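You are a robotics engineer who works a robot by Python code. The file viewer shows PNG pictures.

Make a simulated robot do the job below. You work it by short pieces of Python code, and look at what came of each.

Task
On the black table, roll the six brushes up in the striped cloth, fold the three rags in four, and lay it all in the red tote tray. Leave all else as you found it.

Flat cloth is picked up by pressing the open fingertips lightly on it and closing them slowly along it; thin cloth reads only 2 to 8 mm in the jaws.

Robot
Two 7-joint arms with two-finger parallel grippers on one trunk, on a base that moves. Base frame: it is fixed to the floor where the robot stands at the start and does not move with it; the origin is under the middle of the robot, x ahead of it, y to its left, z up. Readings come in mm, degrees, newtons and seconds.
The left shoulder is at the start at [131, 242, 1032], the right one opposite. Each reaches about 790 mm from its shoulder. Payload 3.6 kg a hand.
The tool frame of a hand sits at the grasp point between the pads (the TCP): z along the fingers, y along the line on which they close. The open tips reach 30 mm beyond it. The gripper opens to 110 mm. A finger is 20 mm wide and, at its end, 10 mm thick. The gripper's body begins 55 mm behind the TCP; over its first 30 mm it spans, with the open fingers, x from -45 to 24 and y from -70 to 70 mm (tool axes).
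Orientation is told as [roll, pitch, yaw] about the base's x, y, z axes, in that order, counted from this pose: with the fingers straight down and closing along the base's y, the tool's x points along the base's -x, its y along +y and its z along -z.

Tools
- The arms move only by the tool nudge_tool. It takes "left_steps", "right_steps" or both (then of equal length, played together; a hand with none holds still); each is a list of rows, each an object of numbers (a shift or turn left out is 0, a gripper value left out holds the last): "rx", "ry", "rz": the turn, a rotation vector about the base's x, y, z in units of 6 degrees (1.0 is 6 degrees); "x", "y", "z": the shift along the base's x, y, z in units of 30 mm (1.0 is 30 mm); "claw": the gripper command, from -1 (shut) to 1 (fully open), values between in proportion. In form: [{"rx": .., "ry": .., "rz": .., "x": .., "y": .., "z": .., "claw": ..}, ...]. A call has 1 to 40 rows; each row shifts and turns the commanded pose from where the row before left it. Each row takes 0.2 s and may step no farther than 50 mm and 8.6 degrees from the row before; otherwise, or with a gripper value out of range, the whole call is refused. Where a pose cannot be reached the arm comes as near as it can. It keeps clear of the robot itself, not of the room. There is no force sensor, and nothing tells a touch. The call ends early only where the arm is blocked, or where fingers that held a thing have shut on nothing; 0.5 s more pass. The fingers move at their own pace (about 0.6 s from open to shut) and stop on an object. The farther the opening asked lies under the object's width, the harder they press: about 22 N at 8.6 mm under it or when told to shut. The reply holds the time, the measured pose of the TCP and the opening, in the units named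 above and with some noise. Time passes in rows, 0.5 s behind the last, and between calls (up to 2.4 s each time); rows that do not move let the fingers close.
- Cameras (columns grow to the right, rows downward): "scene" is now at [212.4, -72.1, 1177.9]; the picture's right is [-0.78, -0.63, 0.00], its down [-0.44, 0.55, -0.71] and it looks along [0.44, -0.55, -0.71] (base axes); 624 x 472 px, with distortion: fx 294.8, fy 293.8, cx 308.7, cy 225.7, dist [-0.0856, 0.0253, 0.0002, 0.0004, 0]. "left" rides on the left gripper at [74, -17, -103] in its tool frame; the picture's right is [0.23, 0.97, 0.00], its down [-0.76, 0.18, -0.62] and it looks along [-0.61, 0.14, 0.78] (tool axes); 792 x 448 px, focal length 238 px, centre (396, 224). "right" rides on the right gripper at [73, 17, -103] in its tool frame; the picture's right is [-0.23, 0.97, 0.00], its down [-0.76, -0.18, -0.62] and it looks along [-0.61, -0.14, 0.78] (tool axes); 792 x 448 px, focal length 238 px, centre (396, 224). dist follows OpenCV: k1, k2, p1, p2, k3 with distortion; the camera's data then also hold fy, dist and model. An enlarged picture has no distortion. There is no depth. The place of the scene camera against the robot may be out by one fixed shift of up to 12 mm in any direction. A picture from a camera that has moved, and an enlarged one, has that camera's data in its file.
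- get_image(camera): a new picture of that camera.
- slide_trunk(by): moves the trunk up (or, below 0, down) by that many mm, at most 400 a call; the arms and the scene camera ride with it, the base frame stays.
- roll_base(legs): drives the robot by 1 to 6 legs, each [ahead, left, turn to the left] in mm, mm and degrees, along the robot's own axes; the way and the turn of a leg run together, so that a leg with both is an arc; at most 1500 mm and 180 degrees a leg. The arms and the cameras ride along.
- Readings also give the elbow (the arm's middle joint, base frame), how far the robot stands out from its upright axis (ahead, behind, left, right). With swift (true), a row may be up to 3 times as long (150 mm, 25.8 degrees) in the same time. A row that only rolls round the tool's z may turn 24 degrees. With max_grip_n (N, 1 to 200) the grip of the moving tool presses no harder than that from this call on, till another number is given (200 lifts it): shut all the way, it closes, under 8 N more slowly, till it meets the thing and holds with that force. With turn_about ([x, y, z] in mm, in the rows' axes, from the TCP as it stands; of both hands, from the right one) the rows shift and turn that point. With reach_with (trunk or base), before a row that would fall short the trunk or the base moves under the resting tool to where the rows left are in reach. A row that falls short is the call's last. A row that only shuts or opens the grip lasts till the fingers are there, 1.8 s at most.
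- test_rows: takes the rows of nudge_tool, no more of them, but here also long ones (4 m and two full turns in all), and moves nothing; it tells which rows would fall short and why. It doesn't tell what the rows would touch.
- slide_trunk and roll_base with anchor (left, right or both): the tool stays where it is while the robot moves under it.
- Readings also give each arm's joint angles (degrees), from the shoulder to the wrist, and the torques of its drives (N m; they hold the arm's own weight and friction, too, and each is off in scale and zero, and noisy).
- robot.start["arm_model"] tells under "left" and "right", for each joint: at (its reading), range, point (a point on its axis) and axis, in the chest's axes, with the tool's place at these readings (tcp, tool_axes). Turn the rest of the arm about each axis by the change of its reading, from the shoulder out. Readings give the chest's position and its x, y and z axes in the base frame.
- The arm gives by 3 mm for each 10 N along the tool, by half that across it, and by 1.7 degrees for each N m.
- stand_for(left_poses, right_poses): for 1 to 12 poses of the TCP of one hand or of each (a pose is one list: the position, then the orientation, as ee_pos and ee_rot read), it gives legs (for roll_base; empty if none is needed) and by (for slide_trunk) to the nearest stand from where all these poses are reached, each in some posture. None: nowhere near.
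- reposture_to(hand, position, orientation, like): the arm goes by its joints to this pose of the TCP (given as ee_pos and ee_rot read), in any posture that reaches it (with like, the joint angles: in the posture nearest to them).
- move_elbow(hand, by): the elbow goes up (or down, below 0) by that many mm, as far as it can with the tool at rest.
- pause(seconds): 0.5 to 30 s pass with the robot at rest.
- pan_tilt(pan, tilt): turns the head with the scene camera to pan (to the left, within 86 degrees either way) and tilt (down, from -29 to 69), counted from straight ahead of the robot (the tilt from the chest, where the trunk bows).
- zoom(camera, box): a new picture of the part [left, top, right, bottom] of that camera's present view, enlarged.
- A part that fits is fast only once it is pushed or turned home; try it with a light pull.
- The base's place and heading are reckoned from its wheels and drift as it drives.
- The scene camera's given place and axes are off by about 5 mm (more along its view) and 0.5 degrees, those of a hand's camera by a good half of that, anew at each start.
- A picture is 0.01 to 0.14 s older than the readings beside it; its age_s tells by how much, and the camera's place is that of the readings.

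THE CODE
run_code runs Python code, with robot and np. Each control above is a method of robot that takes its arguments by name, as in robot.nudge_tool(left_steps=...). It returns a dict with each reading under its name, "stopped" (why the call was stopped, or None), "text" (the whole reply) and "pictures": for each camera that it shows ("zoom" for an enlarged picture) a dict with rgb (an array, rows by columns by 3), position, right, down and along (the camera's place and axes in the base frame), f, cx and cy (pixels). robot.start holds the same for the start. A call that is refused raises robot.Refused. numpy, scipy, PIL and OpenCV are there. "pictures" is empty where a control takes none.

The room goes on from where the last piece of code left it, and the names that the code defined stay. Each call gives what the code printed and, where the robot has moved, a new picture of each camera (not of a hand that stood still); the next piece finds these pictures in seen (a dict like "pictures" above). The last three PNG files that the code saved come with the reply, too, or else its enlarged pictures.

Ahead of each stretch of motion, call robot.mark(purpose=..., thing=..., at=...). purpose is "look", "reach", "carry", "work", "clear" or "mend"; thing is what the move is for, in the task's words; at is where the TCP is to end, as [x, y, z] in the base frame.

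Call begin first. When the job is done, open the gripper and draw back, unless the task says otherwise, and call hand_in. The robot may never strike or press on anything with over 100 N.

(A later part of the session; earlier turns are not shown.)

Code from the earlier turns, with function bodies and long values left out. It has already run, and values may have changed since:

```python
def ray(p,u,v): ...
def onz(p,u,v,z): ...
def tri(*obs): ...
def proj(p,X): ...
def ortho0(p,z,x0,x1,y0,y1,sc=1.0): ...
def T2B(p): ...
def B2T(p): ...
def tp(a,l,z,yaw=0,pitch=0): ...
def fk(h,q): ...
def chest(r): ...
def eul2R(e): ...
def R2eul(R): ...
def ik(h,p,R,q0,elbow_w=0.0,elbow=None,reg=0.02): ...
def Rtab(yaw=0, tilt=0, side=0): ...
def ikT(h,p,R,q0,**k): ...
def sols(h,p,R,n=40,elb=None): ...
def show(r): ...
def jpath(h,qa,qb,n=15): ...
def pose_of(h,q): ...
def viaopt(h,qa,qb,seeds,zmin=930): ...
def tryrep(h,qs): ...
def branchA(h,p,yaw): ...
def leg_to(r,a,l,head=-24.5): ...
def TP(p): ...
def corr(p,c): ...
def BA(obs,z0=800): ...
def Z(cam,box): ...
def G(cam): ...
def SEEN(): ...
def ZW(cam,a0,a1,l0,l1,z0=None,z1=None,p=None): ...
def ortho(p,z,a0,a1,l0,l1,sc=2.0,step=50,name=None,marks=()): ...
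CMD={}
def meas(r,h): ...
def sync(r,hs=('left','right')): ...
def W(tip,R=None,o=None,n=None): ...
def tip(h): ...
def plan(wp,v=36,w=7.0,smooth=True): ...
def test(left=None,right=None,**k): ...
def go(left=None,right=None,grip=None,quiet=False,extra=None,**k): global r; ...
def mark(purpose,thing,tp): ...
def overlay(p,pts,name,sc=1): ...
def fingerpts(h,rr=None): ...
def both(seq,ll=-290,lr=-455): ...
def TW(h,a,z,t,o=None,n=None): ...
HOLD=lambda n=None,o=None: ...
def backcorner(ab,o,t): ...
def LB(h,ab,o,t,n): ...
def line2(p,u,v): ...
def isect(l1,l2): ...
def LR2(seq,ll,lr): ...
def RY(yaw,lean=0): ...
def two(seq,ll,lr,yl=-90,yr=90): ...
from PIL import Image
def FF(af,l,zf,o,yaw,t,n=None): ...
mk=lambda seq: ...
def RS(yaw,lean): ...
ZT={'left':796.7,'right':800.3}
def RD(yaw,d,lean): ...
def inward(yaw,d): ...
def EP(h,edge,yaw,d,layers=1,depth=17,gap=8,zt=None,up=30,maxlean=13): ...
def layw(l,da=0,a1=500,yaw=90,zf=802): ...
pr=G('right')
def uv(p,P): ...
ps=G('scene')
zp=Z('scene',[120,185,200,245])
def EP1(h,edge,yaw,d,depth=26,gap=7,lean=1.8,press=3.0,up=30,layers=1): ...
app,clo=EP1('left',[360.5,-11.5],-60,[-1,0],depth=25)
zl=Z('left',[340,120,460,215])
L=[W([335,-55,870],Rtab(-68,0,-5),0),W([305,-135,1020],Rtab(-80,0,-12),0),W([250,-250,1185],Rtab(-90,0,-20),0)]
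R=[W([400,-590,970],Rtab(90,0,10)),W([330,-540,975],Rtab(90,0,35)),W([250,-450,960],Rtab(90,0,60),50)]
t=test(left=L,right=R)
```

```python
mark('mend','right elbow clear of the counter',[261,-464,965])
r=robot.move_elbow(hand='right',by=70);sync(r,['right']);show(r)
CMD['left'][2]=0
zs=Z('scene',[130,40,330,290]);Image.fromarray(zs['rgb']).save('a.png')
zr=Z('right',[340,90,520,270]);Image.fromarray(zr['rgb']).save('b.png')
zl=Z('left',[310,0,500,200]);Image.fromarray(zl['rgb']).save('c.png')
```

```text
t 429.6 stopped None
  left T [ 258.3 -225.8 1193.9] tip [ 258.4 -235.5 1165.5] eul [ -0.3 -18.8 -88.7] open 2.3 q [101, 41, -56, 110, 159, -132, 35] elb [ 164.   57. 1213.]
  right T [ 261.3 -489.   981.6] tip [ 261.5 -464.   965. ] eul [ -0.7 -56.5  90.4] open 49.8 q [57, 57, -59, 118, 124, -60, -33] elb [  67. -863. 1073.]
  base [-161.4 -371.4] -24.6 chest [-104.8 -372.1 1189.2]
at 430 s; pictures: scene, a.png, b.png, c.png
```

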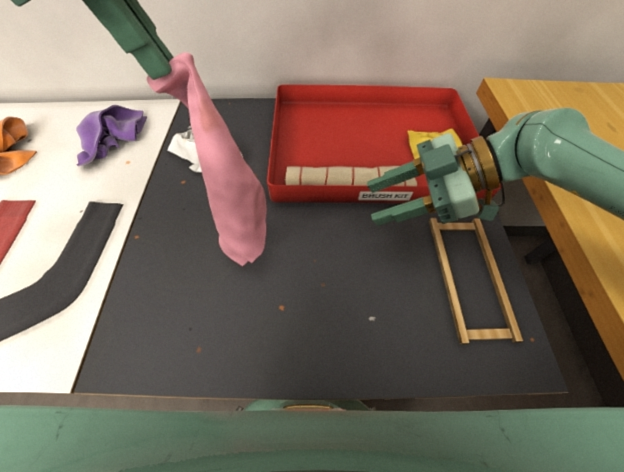

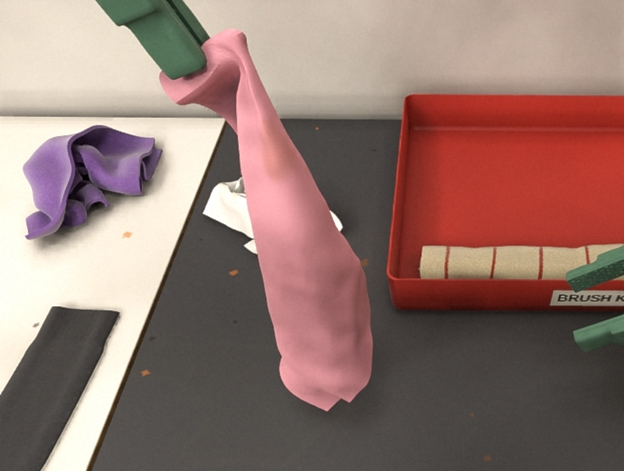

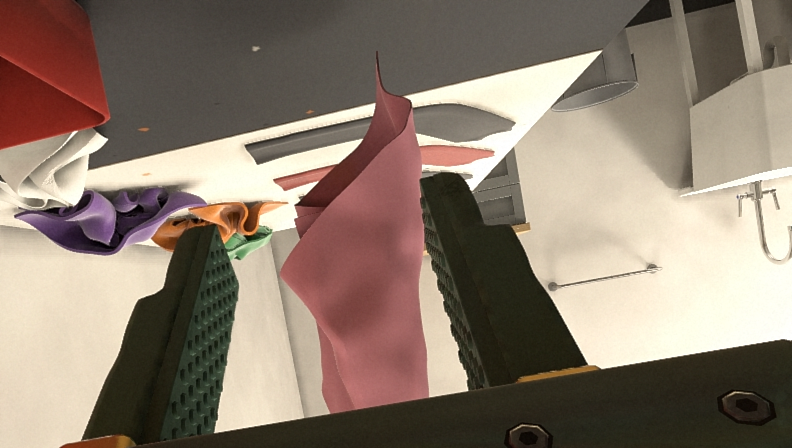

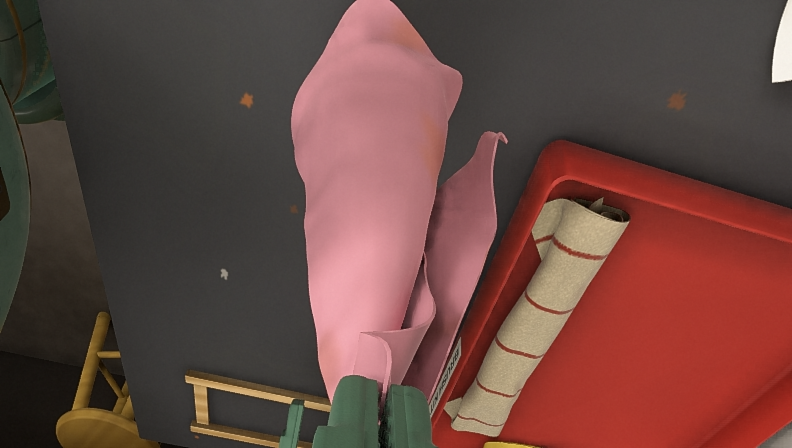

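```python
zl=Z('left',[380,20,480,120]);Image.fromarray(zl['rgb']).save('a.png')
zr=Z('right',[375,140,465,230]);Image.fromarray(zr['rgb']).save('b.png')
print(zl['position'],zr['position'])
```

```text
[ 240.2 -123.6 1267.1] [ 247.1 -616.8  977.5]
at 433 s; pictures: a.png, b.png
```

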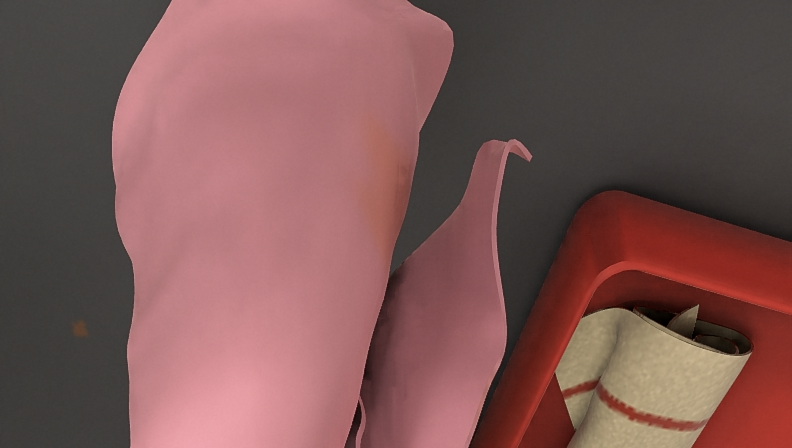

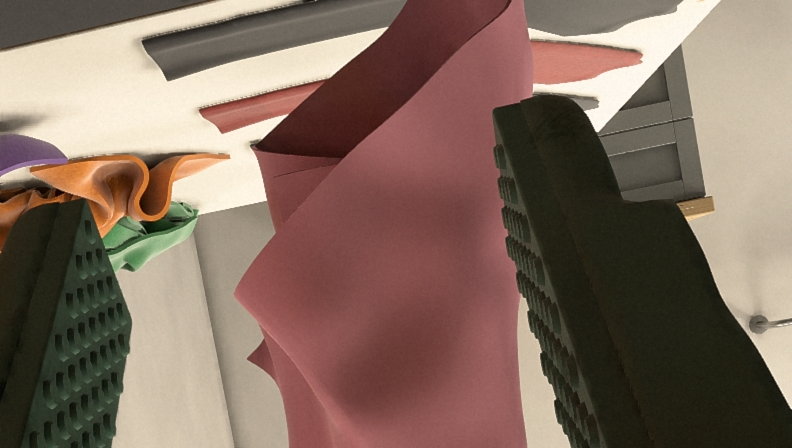

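```python
for nm,q in dict(b=(234,294),small=(247,359),d=(251,146)).items():
    for nl,p in dict(tip=(531,159),bend=(512,141),b2=(485,144),edge=(505,330),lobe=(452,38)).items():
        P,e=tri((zr,*q),(zl,*p));print(nm,nl,np.round(P),e)
zr2=Z('right',[340,90,520,270])
print('C',tri((zr2,377,51),(zs,350,403)),tri((zr2,377,51),(zs,328,411)))
```

```text
b tip [ 312. -227.  964.] [2.2, 2.2]
b bend [ 309. -226.  963.] [0.8, 0.8]
b b2 [ 306. -229.  963.] [3.5, 3.5]
b edge [ 314. -262.  968.] [10.5, 10.5]
b lobe [ 300. -213.  961.] [12.6, 12.6]
small tip [ 310. -220.  985.] [0.8, 0.8]
small bend [ 307. -219.  984.] [3.7, 3.7]
small b2 [ 304. -222.  984.] [6.2, 6.2]
small edge [ 312. -254.  987.] [7.2, 7.2]
small lobe [ 298. -208.  983.] [14.7, 14.7]
d tip [ 309. -239.  923.] [15.4, 15.4]
d bend [ 306. -237.  922.] [12.0, 12.0]
d b2 [ 302. -241.  921.] [8.8, 8.8]
d edge [ 311. -278.  932.] [23.3, 23.3]
d lobe [ 295. -224.  917.] [1.0, 1.0]
C (array([ 229.1, -261.3,  850.1]), [1.9, 1.9]) (array([ 226.5, -237.8,  840.8]), [3.6, 3.6])
at 435 s; pictures: 717_zoom.png
```

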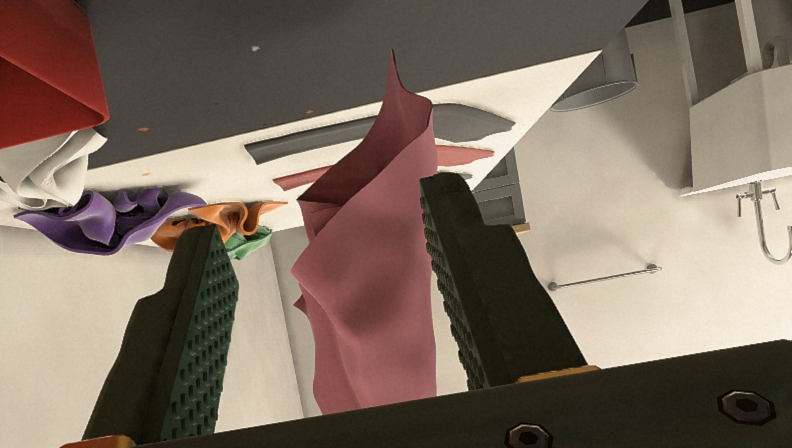

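```python
for nm,p in dict(edge=(505,330),edge2=(497,230),edge3=(470,445),bc1=(465,200),bc2=(400,268)).items():
    print(nm,[np.round(onz(zl,*p,z)).astype(int).tolist() for z in (900,940,980,1020,1060,1100)])
for nm,p in dict(bc1=(300,205),bc2=(400,110),ab1=(290,360),ab2=(340,440)).items():
    print(nm,[np.round(zr['position']+(onz(zr,*p,0)-zr['position'])*((l-zr['position'][1])/(onz(zr,*p,0)-zr['position'])[1])).astype(int).tolist() for l in (-220,-250,-280)])
for z in (1165,1140):
    for yaw in (-200,-230,-260):
        w=[W([258,-235,z],Rtab(-130,0,-10)),W([258,-235,z],Rtab(-170)),W([258,-235,z],Rtab(yaw))]
        print(z,yaw,end=' ');test(left=w)
```

```text
edge [[344, -298, 900], [333, -279, 940], [322, -260, 980], [310, -241, 1020], [299, -222, 1060], [288, -203, 1100]]
edge2 [[329, -270, 900], [319, -254, 940], [309, -238, 980], [300, -222, 1020], [290, -206, 1060], [280, -190, 1100]]
edge3 [[350, -340, 900], [338, -317, 940], [326, -293, 980], [314, -269, 1020], [302, -246, 1060], [290, -222, 1100]]
bc1 [[316, -265, 900], [307, -249, 940], [299, -234, 980], [291, -219, 1020], [283, -203, 1060], [275, -188, 1100]]
bc2 [[304, -289, 900], [297, -271, 940], [290, -253, 980], [283, -235, 1020], [276, -217, 1060], [269, -199, 1100]]
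bc1 [[284, -220, 938], [281, -250, 941], [278, -280, 944]]
bc2 [[246, -220, 915], [246, -250, 920], [246, -280, 924]]
ab1 [[297, -220, 988], [293, -250, 988], [289, -280, 987]]
ab2 [[285, -220, 1018], [282, -250, 1015], [279, -280, 1012]]
1165 -200 18 rows: every row is in reach
1165 -230 22 rows: every row is in reach
1165 -260 26 rows: every row is in reach
1140 -200 18 rows: every row is in reach
1140 -230 22 rows: every row is in reach
1140 -260 26 rows: every row is in reach
at 435 s; pictures: scene
```

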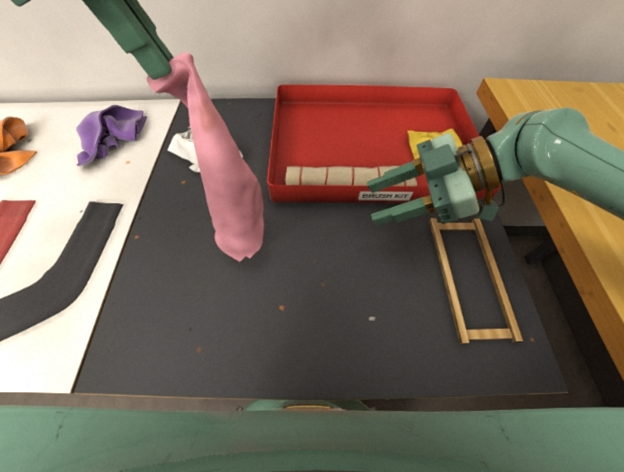

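```python
w=[W([262,-230,1162],Rtab(-130,0,-10),0,7),W([268,-225,1155],Rtab(-175),0,8),W([272,-220,1150],Rtab(-225),0,9),W([272,-220,1148],Rtab(-235),0,3)]
t=test(left=w);assert 'every row' in t
mark('work','pink rag',[272,-220,1148])
go(left=w)
r=robot.pause(seconds=2.0)
zs=Z('scene',[150,110,330,290]);zr=Z('right',[340,90,520,270])
Image.fromarray(zs['rgb']).save('a.png');Image.fromarray(zr['rgb']).save('b.png')
```

```text
27 rows: every row is in reach
left tip [ 272.4 -219.9 1147.3] err [ 0.5  0.2 -0.7] 0.2 open 2.3 q [118, 37, -80, 105, 161, -134, -112] elb [ 164.   34. 1278.] tq [12.25, -1.53, 6.91, -1.7]
at 443 s; pictures: scene, left, a.png, b.png
```

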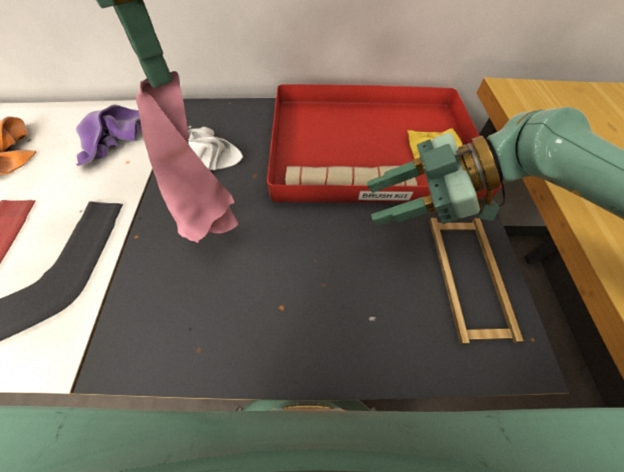

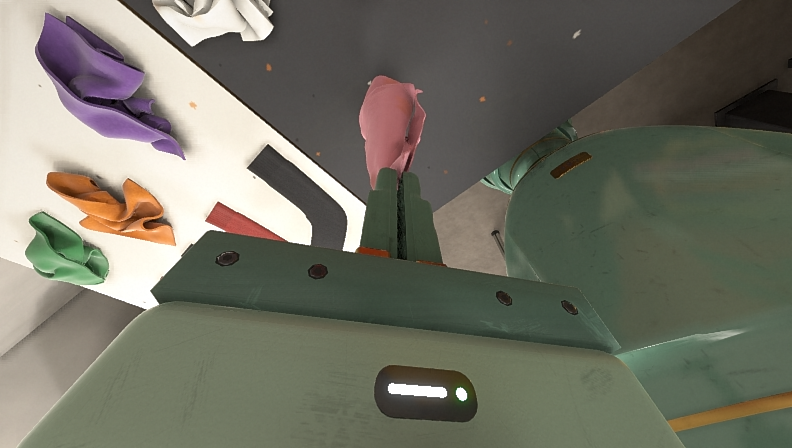

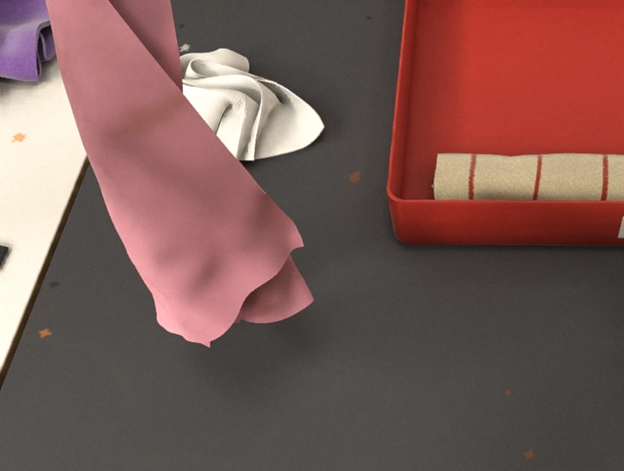

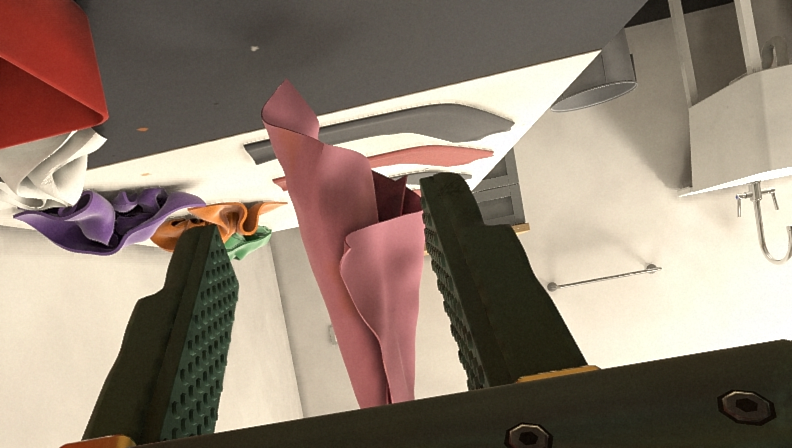

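```python
r=robot.pause(seconds=6.0)
zs=Z('scene',[185,165,265,245]);zr=Z('right',[385,150,465,240]);zl=Z('left',[350,60,450,160])
Image.fromarray(zs['rgb']).save('a.png');Image.fromarray(zr['rgb']).save('b.png');Image.fromarray(zl['rgb']).save('c.png')
```

```text
at 449 s; pictures: scene, a.png, b.png, c.png
```

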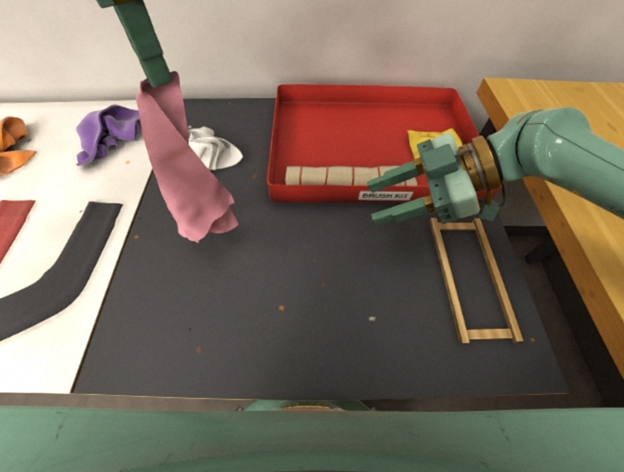

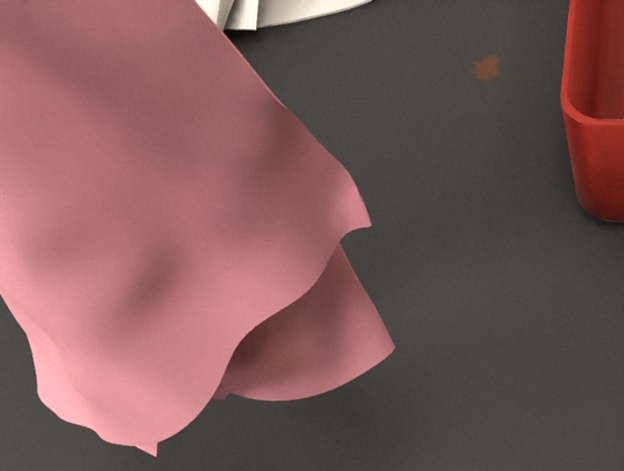

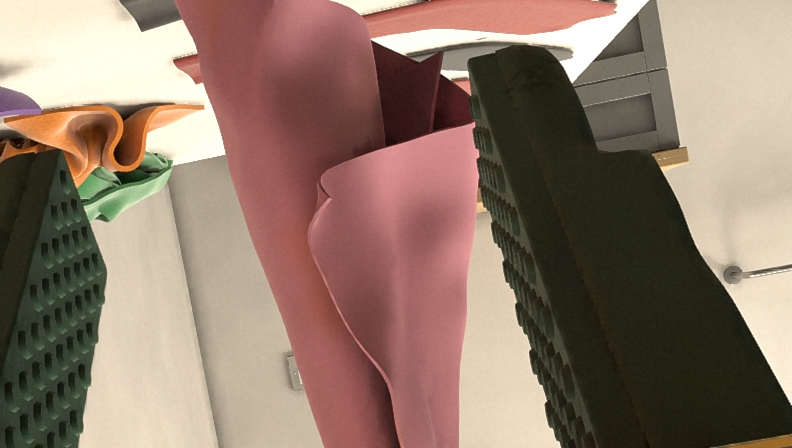

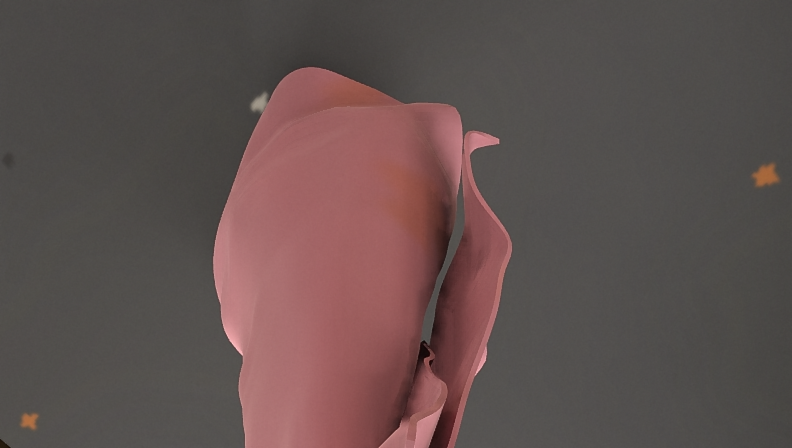

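```python
print('tip',tri((zs,371,226),(zr,330,198),(zl,499,141)))
print('bulge',tri((zs,350,175),(zr,310,235),(zl,465,155)))
print('AB',tri((zs,275,100),(zr,388,380),(zl,510,243)))
print('BC0',tri((zs,340,243),(zr,322,175)))
for q in ((390,147),(470,122)):
    for s in ((315,285),(260,325),(232,360),(205,410)):
        P,e=tri((zs,*s),(zr,*q))
        if e[0]<2.5: print('BC',q,s,np.round(P),e)
for nm,p in dict(lobe=(458,112),mid=(452,230),up=(428,320)).items():
    print(nm,[np.round(onz(zl,*p,z)).astype(int).tolist() for z in (880,910,940,970,1000,1040)])
for q in ((365,20),(383,140),(205,80),(250,240),(290,340)):
    print(q,[np.round(zr['position']+(onz(zr,*q,0)-zr['position'])*((l-zr['position'][1])/(onz(zr,*q,0)-zr['position'])[1])).astype(int).tolist() for l in (-220,-245,-270)])
```

```text
tip (array([ 263.6, -258.7,  955.9]), [3.6, 3.0, 1.2])
bulge (array([ 271.1, -252.4,  966.1]), [2.8, 3.3, 1.7])
AB (array([ 256.6, -249.8, 1013.5]), [3.7, 3.3, 0.8])
BC0 (array([ 264.2, -247.9,  947.9]), [3.9, 3.9])
BC (390, 147) (315, 285) [ 246. -244.  946.] [0.8, 0.8]
lobe [[265, -252, 880], [270, -254, 910], [275, -255, 940], [279, -256, 970], [284, -258, 1000], [290, -259, 1040]]
mid [[239, -228, 880], [246, -231, 910], [252, -234, 940], [259, -237, 970], [266, -241, 1000], [274, -245, 1040]]
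up [[221, -202, 880], [229, -207, 910], [237, -212, 940], [245, -217, 970], [253, -222, 1000], [264, -229, 1040]]
(365, 20) [[246, -220, 902], [246, -245, 907], [246, -270, 911]]
(383, 140) [[247, -220, 941], [247, -245, 943], [247, -270, 946]]
(205, 80) [[301, -220, 910], [298, -245, 914], [294, -270, 918]]
(250, 240) [[297, -220, 964], [293, -245, 965], [290, -270, 966]]
(290, 340) [[290, -220, 1000], [287, -245, 998], [284, -270, 997]]
at 449 s; pictures: none, as the robot has not moved
```

```python
w=[W([225,-190,1135],None,0,3),W([232,-194,1108],None,0,2),W([280,-222,1090],None,0,3),W([335,-255,1075],None,0,4)]
t=test(left=w);assert 'every row' in t
mark('work','pink rag',[335,-255,1075])
go(left=w)
r=robot.pause(seconds=1.0)
zs=Z('scene',[150,90,330,270]);zr=Z('right',[280,60,520,270]);zl=Z('left',[300,0,520,200])
Image.fromarray(zs['rgb']).save('a.png');Image.fromarray(zr['rgb']).save('b.png');Image.fromarray(zl['rgb']).save('c.png')
```

```text
12 rows: every row is in reach
left tip [ 335.2 -255.2 1074.4] err [ 0.3 -0.1 -0.6] 0.1 open 2.3 q [104, 28, -78, 94, 144, -131, -120] elb [ 200.   -9. 1221.] tq [14.21, -0.06, 7.29, -0.22]
at 453 s; pictures: scene, left, a.png, b.png, c.png
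```

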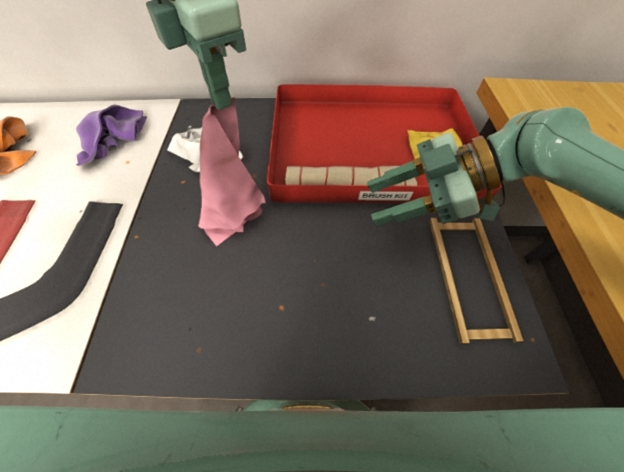

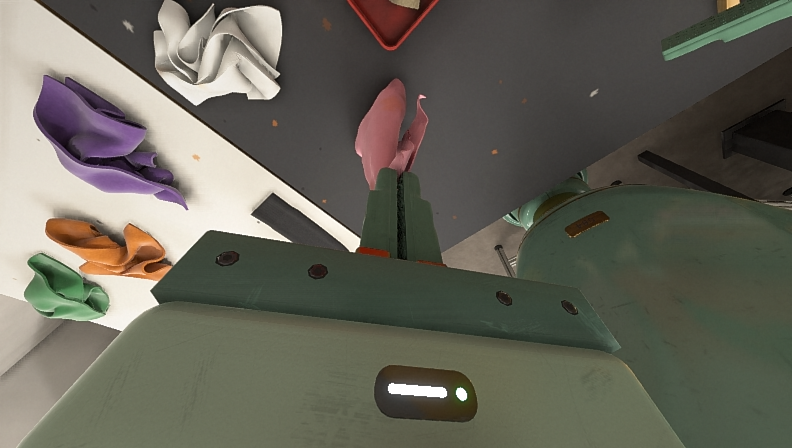

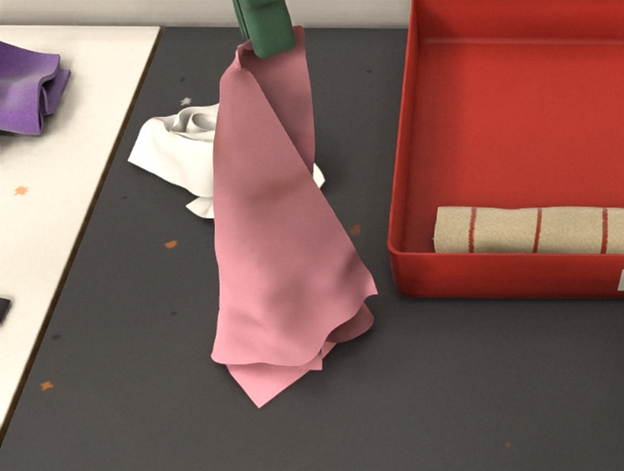

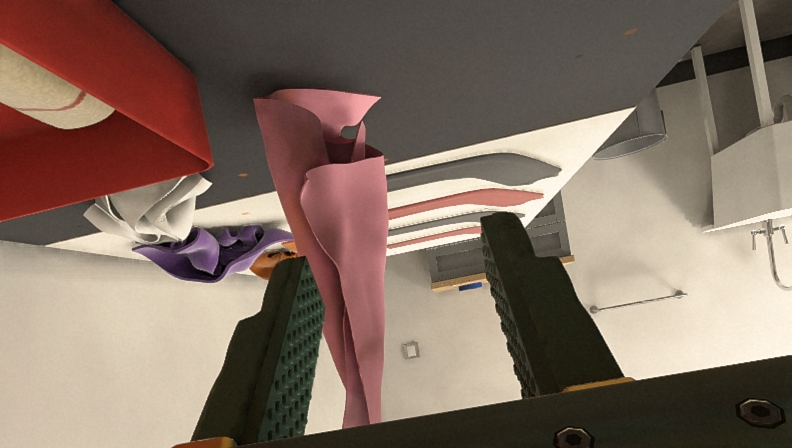

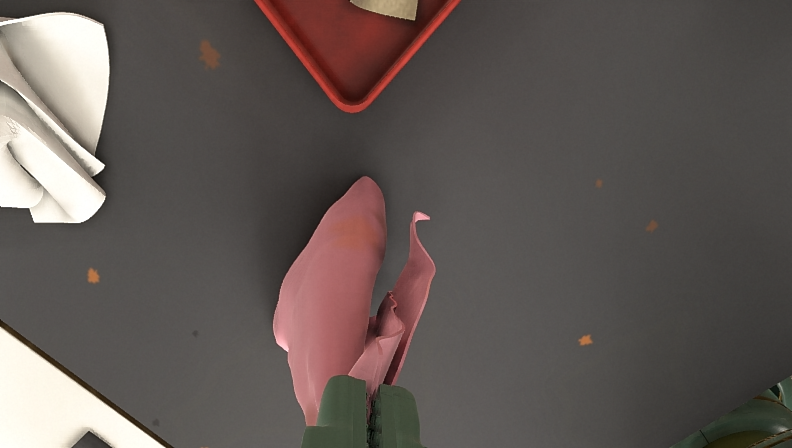

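```python
zs=Z('scene',[215,160,285,230]);zr=Z('right',[365,110,435,200]);zl=Z('left',[385,70,445,150])
Image.fromarray(zs['rgb']).save('a.png');Image.fromarray(zr['rgb']).save('b.png');Image.fromarray(zl['rgb']).save('c.png')
```

```text
at 455 s; pictures: a.png, b.png, c.png
```

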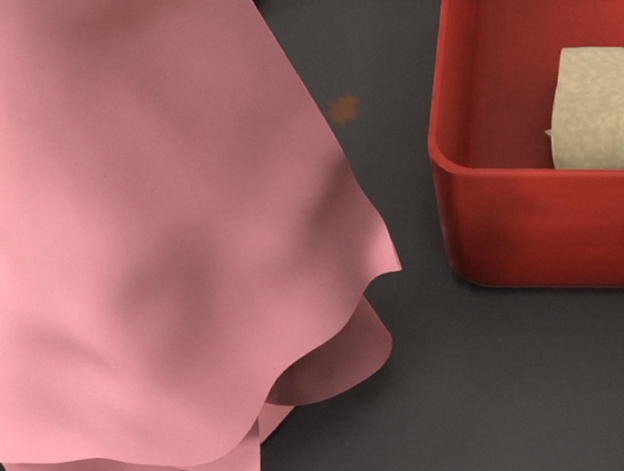

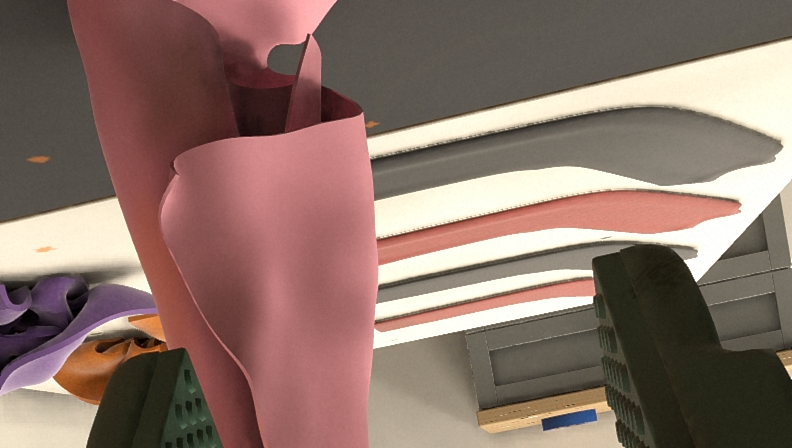

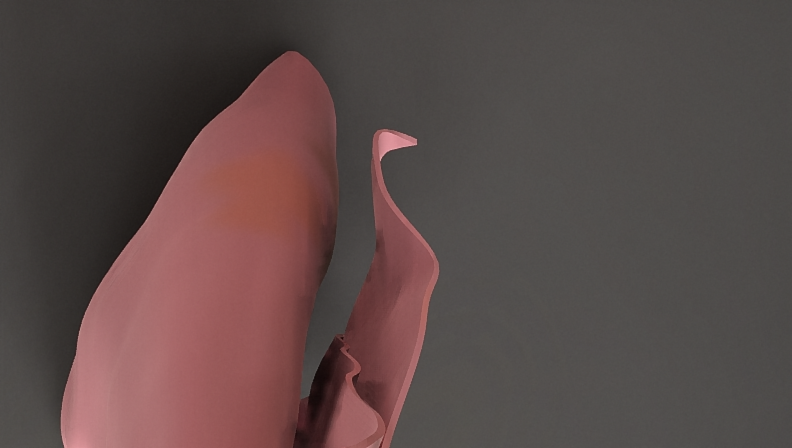

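```python
print('tip',tri((zs,400,269),(zr,178,175),(zl,416,141)))
print('bulge',tri((zs,384,220),(zr,161,213),(zl,377,160)))
print('AB',tri((zs,322,110),(zr,248,372),(zl,438,265)))
print('BC',tri((zs,340,325),(zr,240,137)))
for nm,p in dict(bc=(376,235),bc2=(347,335),body=(337,180),body2=(330,262)).items():
    print(nm,[np.round(onz(zl,*p,z)).astype(int).tolist() for z in (820,850,875,900,940)])
print(zl['position'])
```

```text
tip (array([ 326.8, -286.5,  881.9]), [3.6, 2.9, 1.6])
bulge (array([ 334.1, -281. ,  891.3]), [1.8, 2.9, 2.0])
AB (array([ 322. , -278. ,  942.8]), [4.2, 2.3, 3.3])
BC (array([ 311.6, -269.1,  872.2]), [1.1, 1.1])
bc [[306, -262, 820], [312, -265, 850], [318, -268, 875], [323, -271, 900], [332, -276, 940]]
bc2 [[291, -239, 820], [299, -244, 850], [305, -249, 875], [311, -253, 900], [322, -260, 940]]
body [[323, -263, 820], [328, -266, 850], [332, -269, 875], [337, -272, 900], [344, -276, 940]]
body2 [[309, -248, 820], [315, -253, 850], [320, -256, 875], [326, -260, 900], [334, -266, 940]]
[ 390.9 -305.6 1207.2]
at 455 s; pictures: none, as the robot has not moved
```

```python
ang=np.radians(-27);u_=np.array([np.cos(ang),np.sin(ang),0]);n_=np.array([-u_[1],u_[0],0])
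Rg=RD(153,-u_,52);print(np.round(Rg,2))
Pf=np.array([320,-274,886.])
def GP(back,o,off=2.0): return Pf-Rg[:,2]*back+n_*(off-o/2)
w=[W([320,-400,985],RD(125,[-0.55,0.83],50),36),W(GP(50,30),Rg,30,3)]
t=test(right=w+[W(GP(0,30),Rg,30)]);assert 'every row' in t
mark('reach','pink rag',GP(0,30))
go(right=w[:1]);go(right=w[1:])
zs=Z('scene',[200,130,340,250]);zr=Z('right',[300,60,500,240]);zl=Z('left',[350,20,480,150])
Image.fromarray(zs['rgb']).save('a.png');Image.fromarray(zr['rgb']).save('b.png');Image.fromarray(zl['rgb']).save('c.png')
```

```text
[[ 0.6 -0.5 -0.7]
 [-0.3 -0.9  0.4]
 [-0.8  0.  -0.6]]
13 rows: right hand would fall short: row 10, 11 (row 10: the arm is stretched; short by 20.0 mm and 4.0 degrees; the last pose is in reach with the trunk moved by -50.0 mm; with reach_with the robot looks for a place from which the rows are in reach)
Traceback (most recent call last):
  File "code172", line 6, in <module>
    t=test(right=w+[W(GP(0,30),Rg,30)]);assert 'every row' in t
                                               ^^^^^^^^^^^^^^^^
AssertionError
at 455 s; pictures: scene
```

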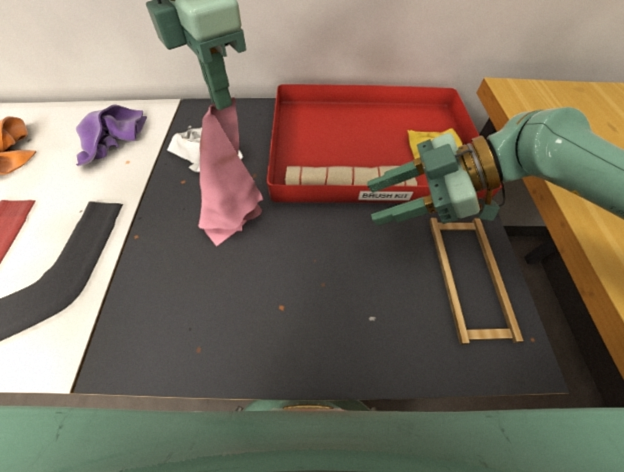

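```python
w=[W([312,-282,1080],Rtab(-248),0,3),W([280,-320,1084],Rtab(-262),0,4)]
t=test(left=w);assert 'every row' in t
mark('work','pink rag',[280,-320,1084])
go(left=w)
r=robot.pause(seconds=1.5)
zs=Z('scene',[230,150,350,290]);zr=Z('right',[300,60,520,270]);zl=Z('left',[350,40,480,180])
Image.fromarray(zs['rgb']).save('a.png');Image.fromarray(zr['rgb']).save('b.png');Image.fromarray(zl['rgb']).save('c.png')
```

```text
7 rows: every row is in reach
left tip [ 279.7 -320.5 1083.4] err [-0.1 -0.6 -0.6] 0.5 open 2.3 q [104, 20, -75, 100, 148, -134, -130] elb [ 215.  -50. 1223.] tq [13.57, 0.22, 7.15, -0.49]
at 458 s; pictures: scene, left, a.png, b.png, c.png
```

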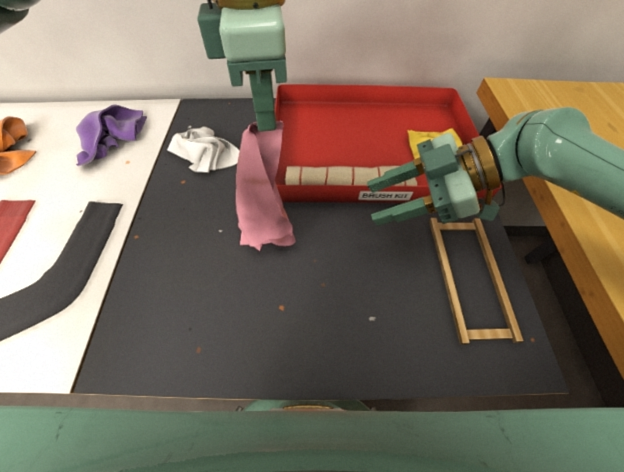

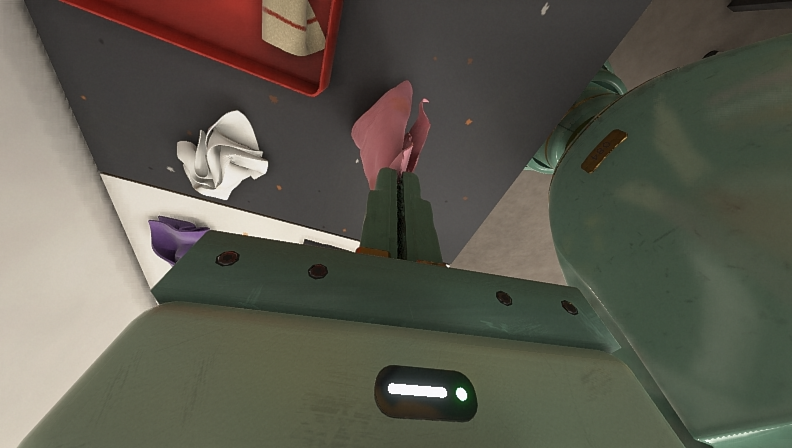

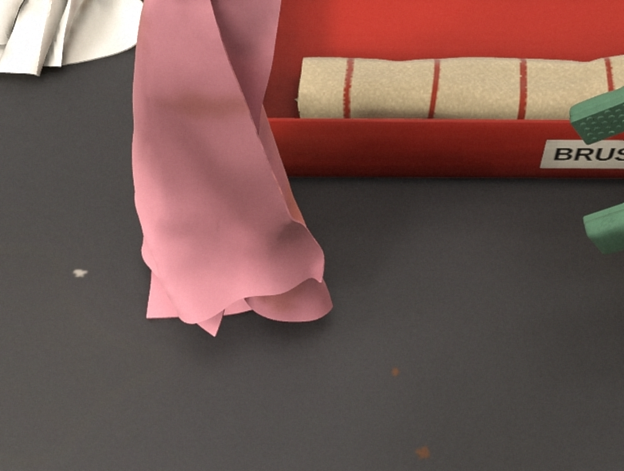

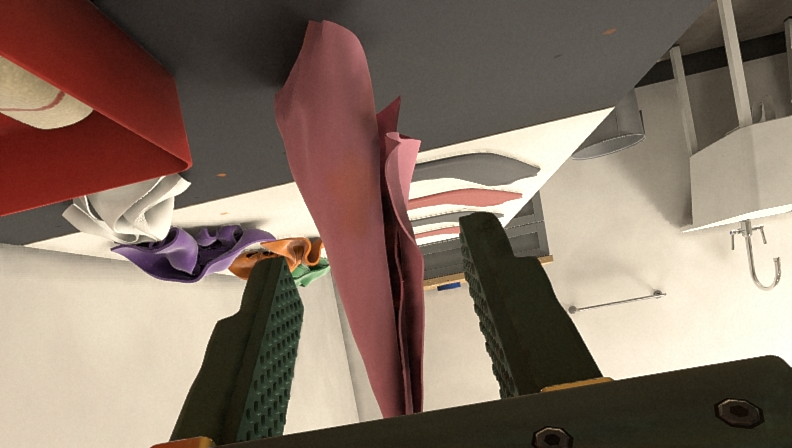

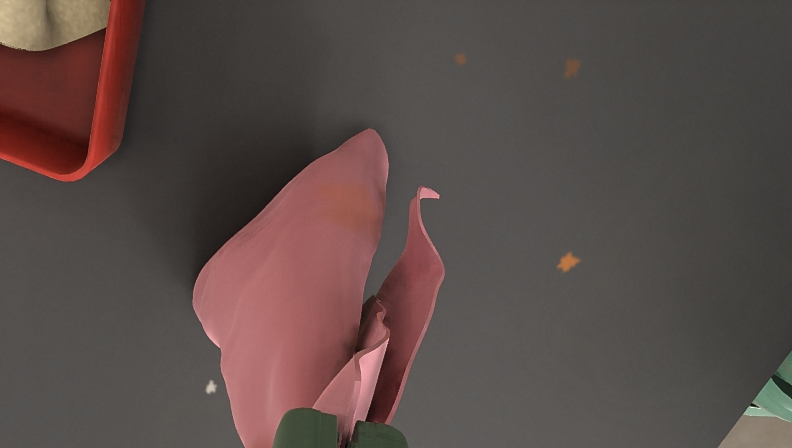

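```python
zs=Z('scene',[255,205,315,260]);zr=Z('right',[395,85,465,175]);zl=Z('left',[390,75,450,150])
Image.fromarray(zs['rgb']).save('a.png');Image.fromarray(zr['rgb']).save('b.png');Image.fromarray(zl['rgb']).save('c.png')
```

```text
at 458 s; pictures: a.png, b.png, c.png
```

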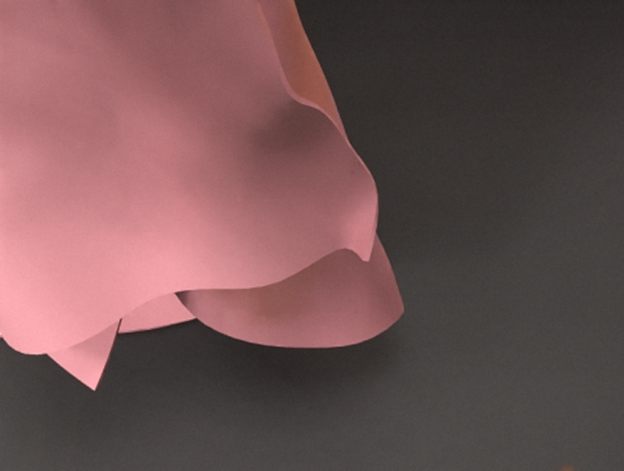

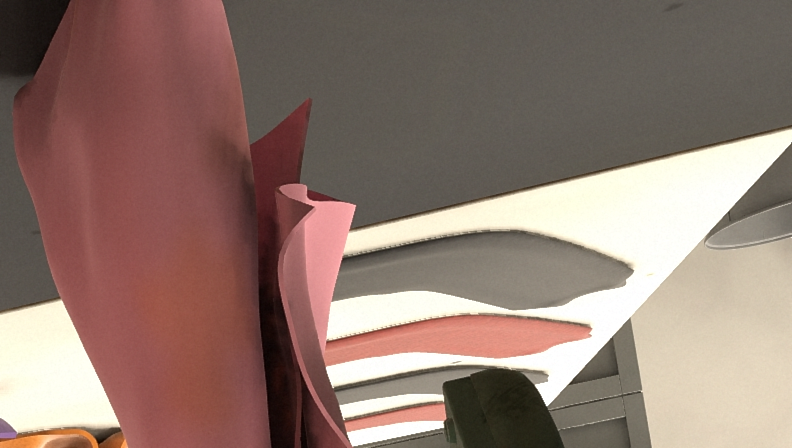

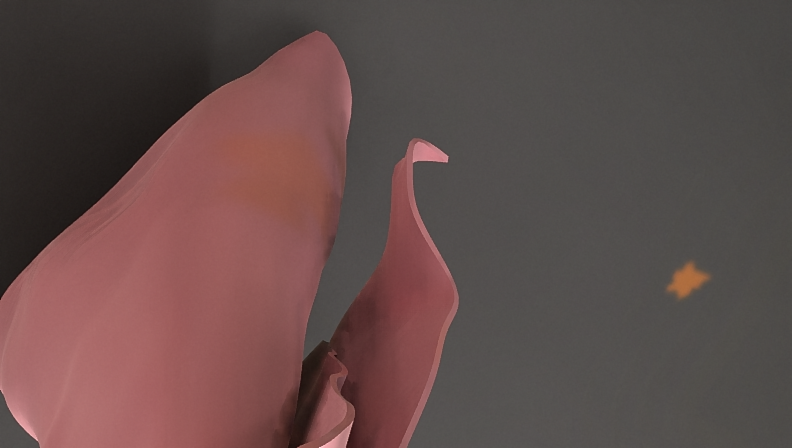

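```python
print('tip',tri((zs,368,261),(zr,314,206),(zl,448,159)))
print('bulge',tri((zs,377,195),(zr,279,262),(zl,410,170)))
print('AB',tri((zs,295,92),(zr,340,435),(zl,456,295)))
print('BC0',tri((zs,343,248),(zr,278,188)))
for nm,p in dict(bc=(393,175),bc1=(388,240),bc2=(332,342),body=(346,170),body2=(333,250)).items():
    print(nm,[np.round(onz(zl,*p,z)).astype(int).tolist() for z in (850,880,895,910,940)])
print(zl['position'],zr['position'])
```

```text
tip (array([ 244.1, -342.9,  892.8]), [3.2, 3.1, 1.1])
bulge (array([ 253.1, -342.4,  903.1]), [3.9, 3.7, 1.6])
AB (array([ 246.2, -331.6,  944. ]), [1.1, 3.9, 3.1])
BC0 (array([ 251.3, -336.3,  885.2]), [3.0, 3.0])
bc [[247, -330, 850], [252, -335, 880], [254, -337, 895], [257, -340, 910], [262, -345, 940]]
bc1 [[242, -317, 850], [247, -323, 880], [250, -326, 895], [252, -329, 910], [258, -335, 940]]
bc2 [[245, -290, 850], [250, -298, 880], [253, -302, 895], [255, -306, 910], [260, -314, 940]]
body [[257, -327, 850], [261, -332, 880], [263, -335, 895], [266, -337, 910], [270, -343, 940]]
body2 [[253, -310, 850], [258, -316, 880], [260, -320, 895], [262, -323, 910], [267, -330, 940]]
[ 307.7 -390.3 1216.2] [ 246.8 -616.9  977.8]
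at 458 s; pictures: none, as the robot has not moved
```

```python
ang=np.radians(-78);u_=np.array([np.cos(ang),np.sin(ang),0]);n_=np.array([-u_[1],u_[0],0])
Rg=RD(102,-u_,58)
Pf=np.array([250,-327,899.])
w=[W(GP(45,30,2.5),Rg,30,5)]
t=test(right=w+[W(GP(0,30),Rg,30)]);assert 'every row' in t
mark('reach','pink rag',GP(0,30))
go(right=w)
zs=Z('scene',[245,180,345,270]);zr=Z('right',[320,80,480,220]);zl=Z('left',[370,40,470,150])
Image.fromarray(zs['rgb']).save('a.png');Image.fromarray(zr['rgb']).save('b.png');Image.fromarray(zl['rgb']).save('c.png')
```

```text
7 rows: every row is in reach
right tip [ 245.1 -366.9  922.9] err [-0.6 -0.   0.1] 0.2 open 30.0 q [58, 38, -65, 108, 121, -64, -36] elb [ 119. -787. 1024.] tq [11.41, 1.5, 5.04, 3.66]
at 460 s; pictures: scene, right, a.png, b.png, c.png
```

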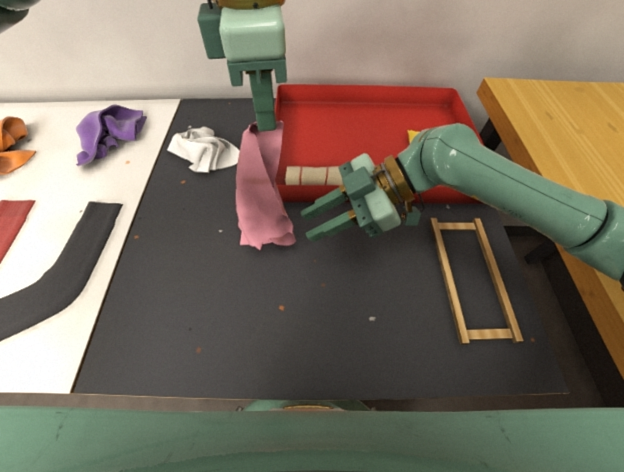

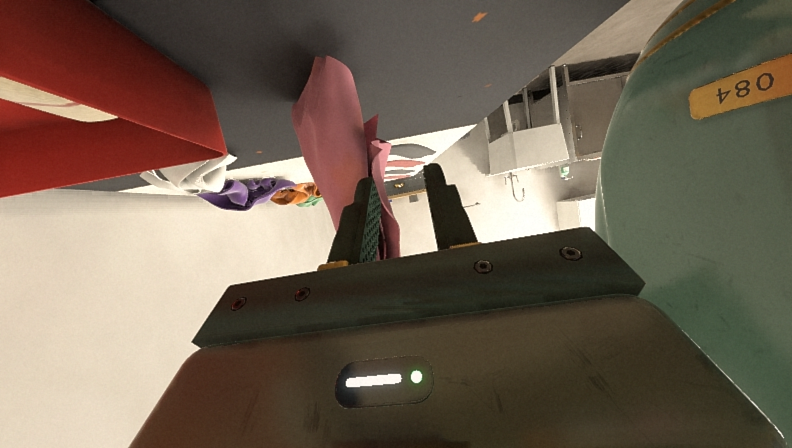

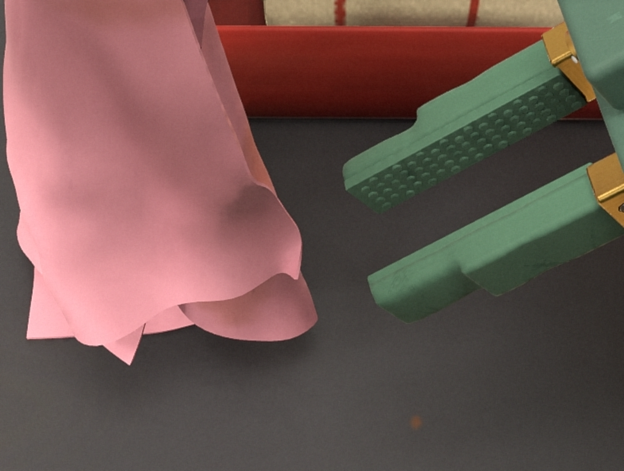

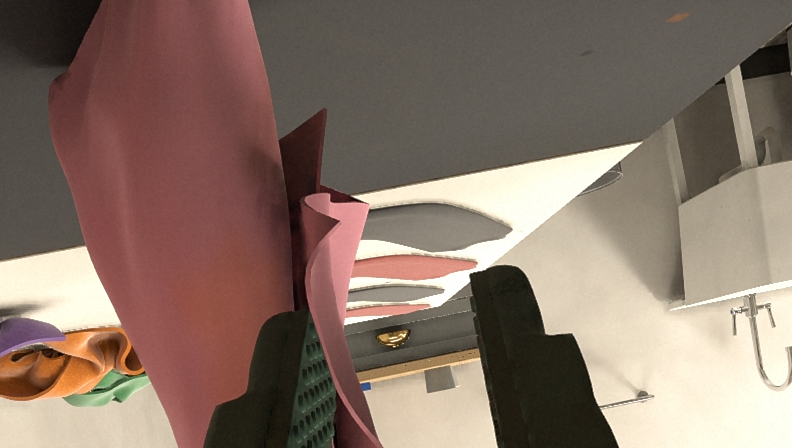

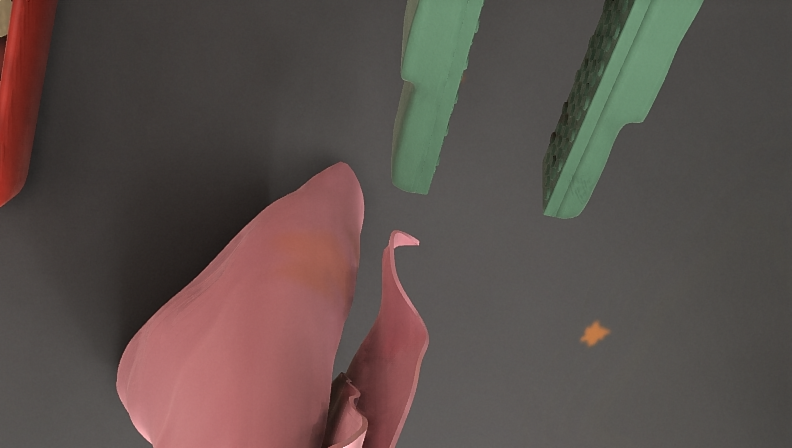

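```python
fp=fingerpts('right')
print([np.round(proj(zl,p)).astype(int).tolist() for p in fp])
print([np.round(proj(zr,p)).astype(int).tolist() for p in fp])
d=-Rg[:,2]*-45
print('after',[np.round(proj(zl,p+d)).astype(int).tolist() for p in fp])
print('bulge',tri((zr,306,272),(zl,393,255)),'tip',tri((zr,337,222),(zl,419,243)))
for l in (-342,-336):
    ray=onz(zr,306,272,0)-zr['position'];P=zr['position']+ray*((l-zr['position'][1])/ray[1]);print(P,(P-Pf)@n_)
    ray=onz(zr,291,260,0)-zr['position'];P=zr['position']+ray*((l-zr['position'][1])/ray[1]);print('body',P,(P-Pf)@n_)
```

```text
[[423, 205], [385, 198], [534, 225], [570, 232], [426, 149], [389, 142], [534, 169], [569, 176]]
[[340, 392], [294, 401], [481, 363], [530, 353], [312, 308], [264, 319], [465, 274], [518, 263]]
after [[384, 331], [352, 325], [480, 347], [512, 352], [388, 280], [356, 274], [481, 296], [512, 301]]
bulge (array([ 258.3, -340.6,  903.3]), [1.9, 1.9]) tip (array([ 250.1, -344.9,  894.4]), [1.1, 1.1])
[ 260.2 -342.   903.2] 6.856435380805521
Traceback (most recent call last):
  File "code177", line 9, in <module>
    ray=onz(zr,291,260,0)-zr['position'];P=zr['position']+ray*((l-zr['position'][1])/ray[1]);print('body',P,(P-Pf)@n_)
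        ~~~^^^^^^^^^^^^^^
  File "code2", line 16, in onz
    o,d=ray(p,u,v);return o+d*(z-o[2])/d[2]
        ~~~^^^^^^^
TypeError: 'numpy.ndarray' object is not callable
at 460 s; pictures: none, as the robot has not moved
```

```python
import linecache
src=''.join(linecache.getlines('code2'))
i=src.index('def ray');j=src.index('\ndef ',i+5);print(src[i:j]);exec(src[i:j])
r=robot.move_elbow(hand='right',by=30);sync(r,['right']);show(r)
Pf=Pf+n_*6.5
go(right=[W(GP(30,30,2.5),Rg,30,2),W(GP(0,30,2.5),Rg,30,4)])
zs=Z('scene',[245,180,345,270]);zr=Z('right',[320,100,480,240]);zl=Z('left',[370,50,470,160])
Image.fromarray(zs['rgb']).save('a.png');Image.fromarray(zr['rgb']).save('b.png');Image.fromarray(zl['rgb']).save('c.png')
```

```text
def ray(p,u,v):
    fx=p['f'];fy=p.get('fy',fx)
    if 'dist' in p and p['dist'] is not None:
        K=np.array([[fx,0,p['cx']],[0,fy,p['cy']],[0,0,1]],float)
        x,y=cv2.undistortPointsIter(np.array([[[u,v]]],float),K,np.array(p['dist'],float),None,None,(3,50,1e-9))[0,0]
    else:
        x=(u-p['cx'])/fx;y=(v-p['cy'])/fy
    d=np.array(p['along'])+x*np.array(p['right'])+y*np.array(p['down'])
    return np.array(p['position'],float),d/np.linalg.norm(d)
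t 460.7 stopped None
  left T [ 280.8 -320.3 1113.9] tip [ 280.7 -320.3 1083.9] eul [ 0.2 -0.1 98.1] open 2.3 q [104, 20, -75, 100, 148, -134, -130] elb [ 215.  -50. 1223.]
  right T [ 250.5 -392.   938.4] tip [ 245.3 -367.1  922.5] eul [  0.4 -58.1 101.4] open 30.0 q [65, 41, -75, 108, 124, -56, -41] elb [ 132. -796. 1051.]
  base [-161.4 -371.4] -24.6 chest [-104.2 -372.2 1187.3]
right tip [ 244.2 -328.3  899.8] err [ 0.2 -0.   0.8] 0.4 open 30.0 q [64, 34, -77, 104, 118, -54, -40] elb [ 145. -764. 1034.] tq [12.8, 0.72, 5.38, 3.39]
at 463 s; pictures: scene, right, a.png, b.png, c.png
```

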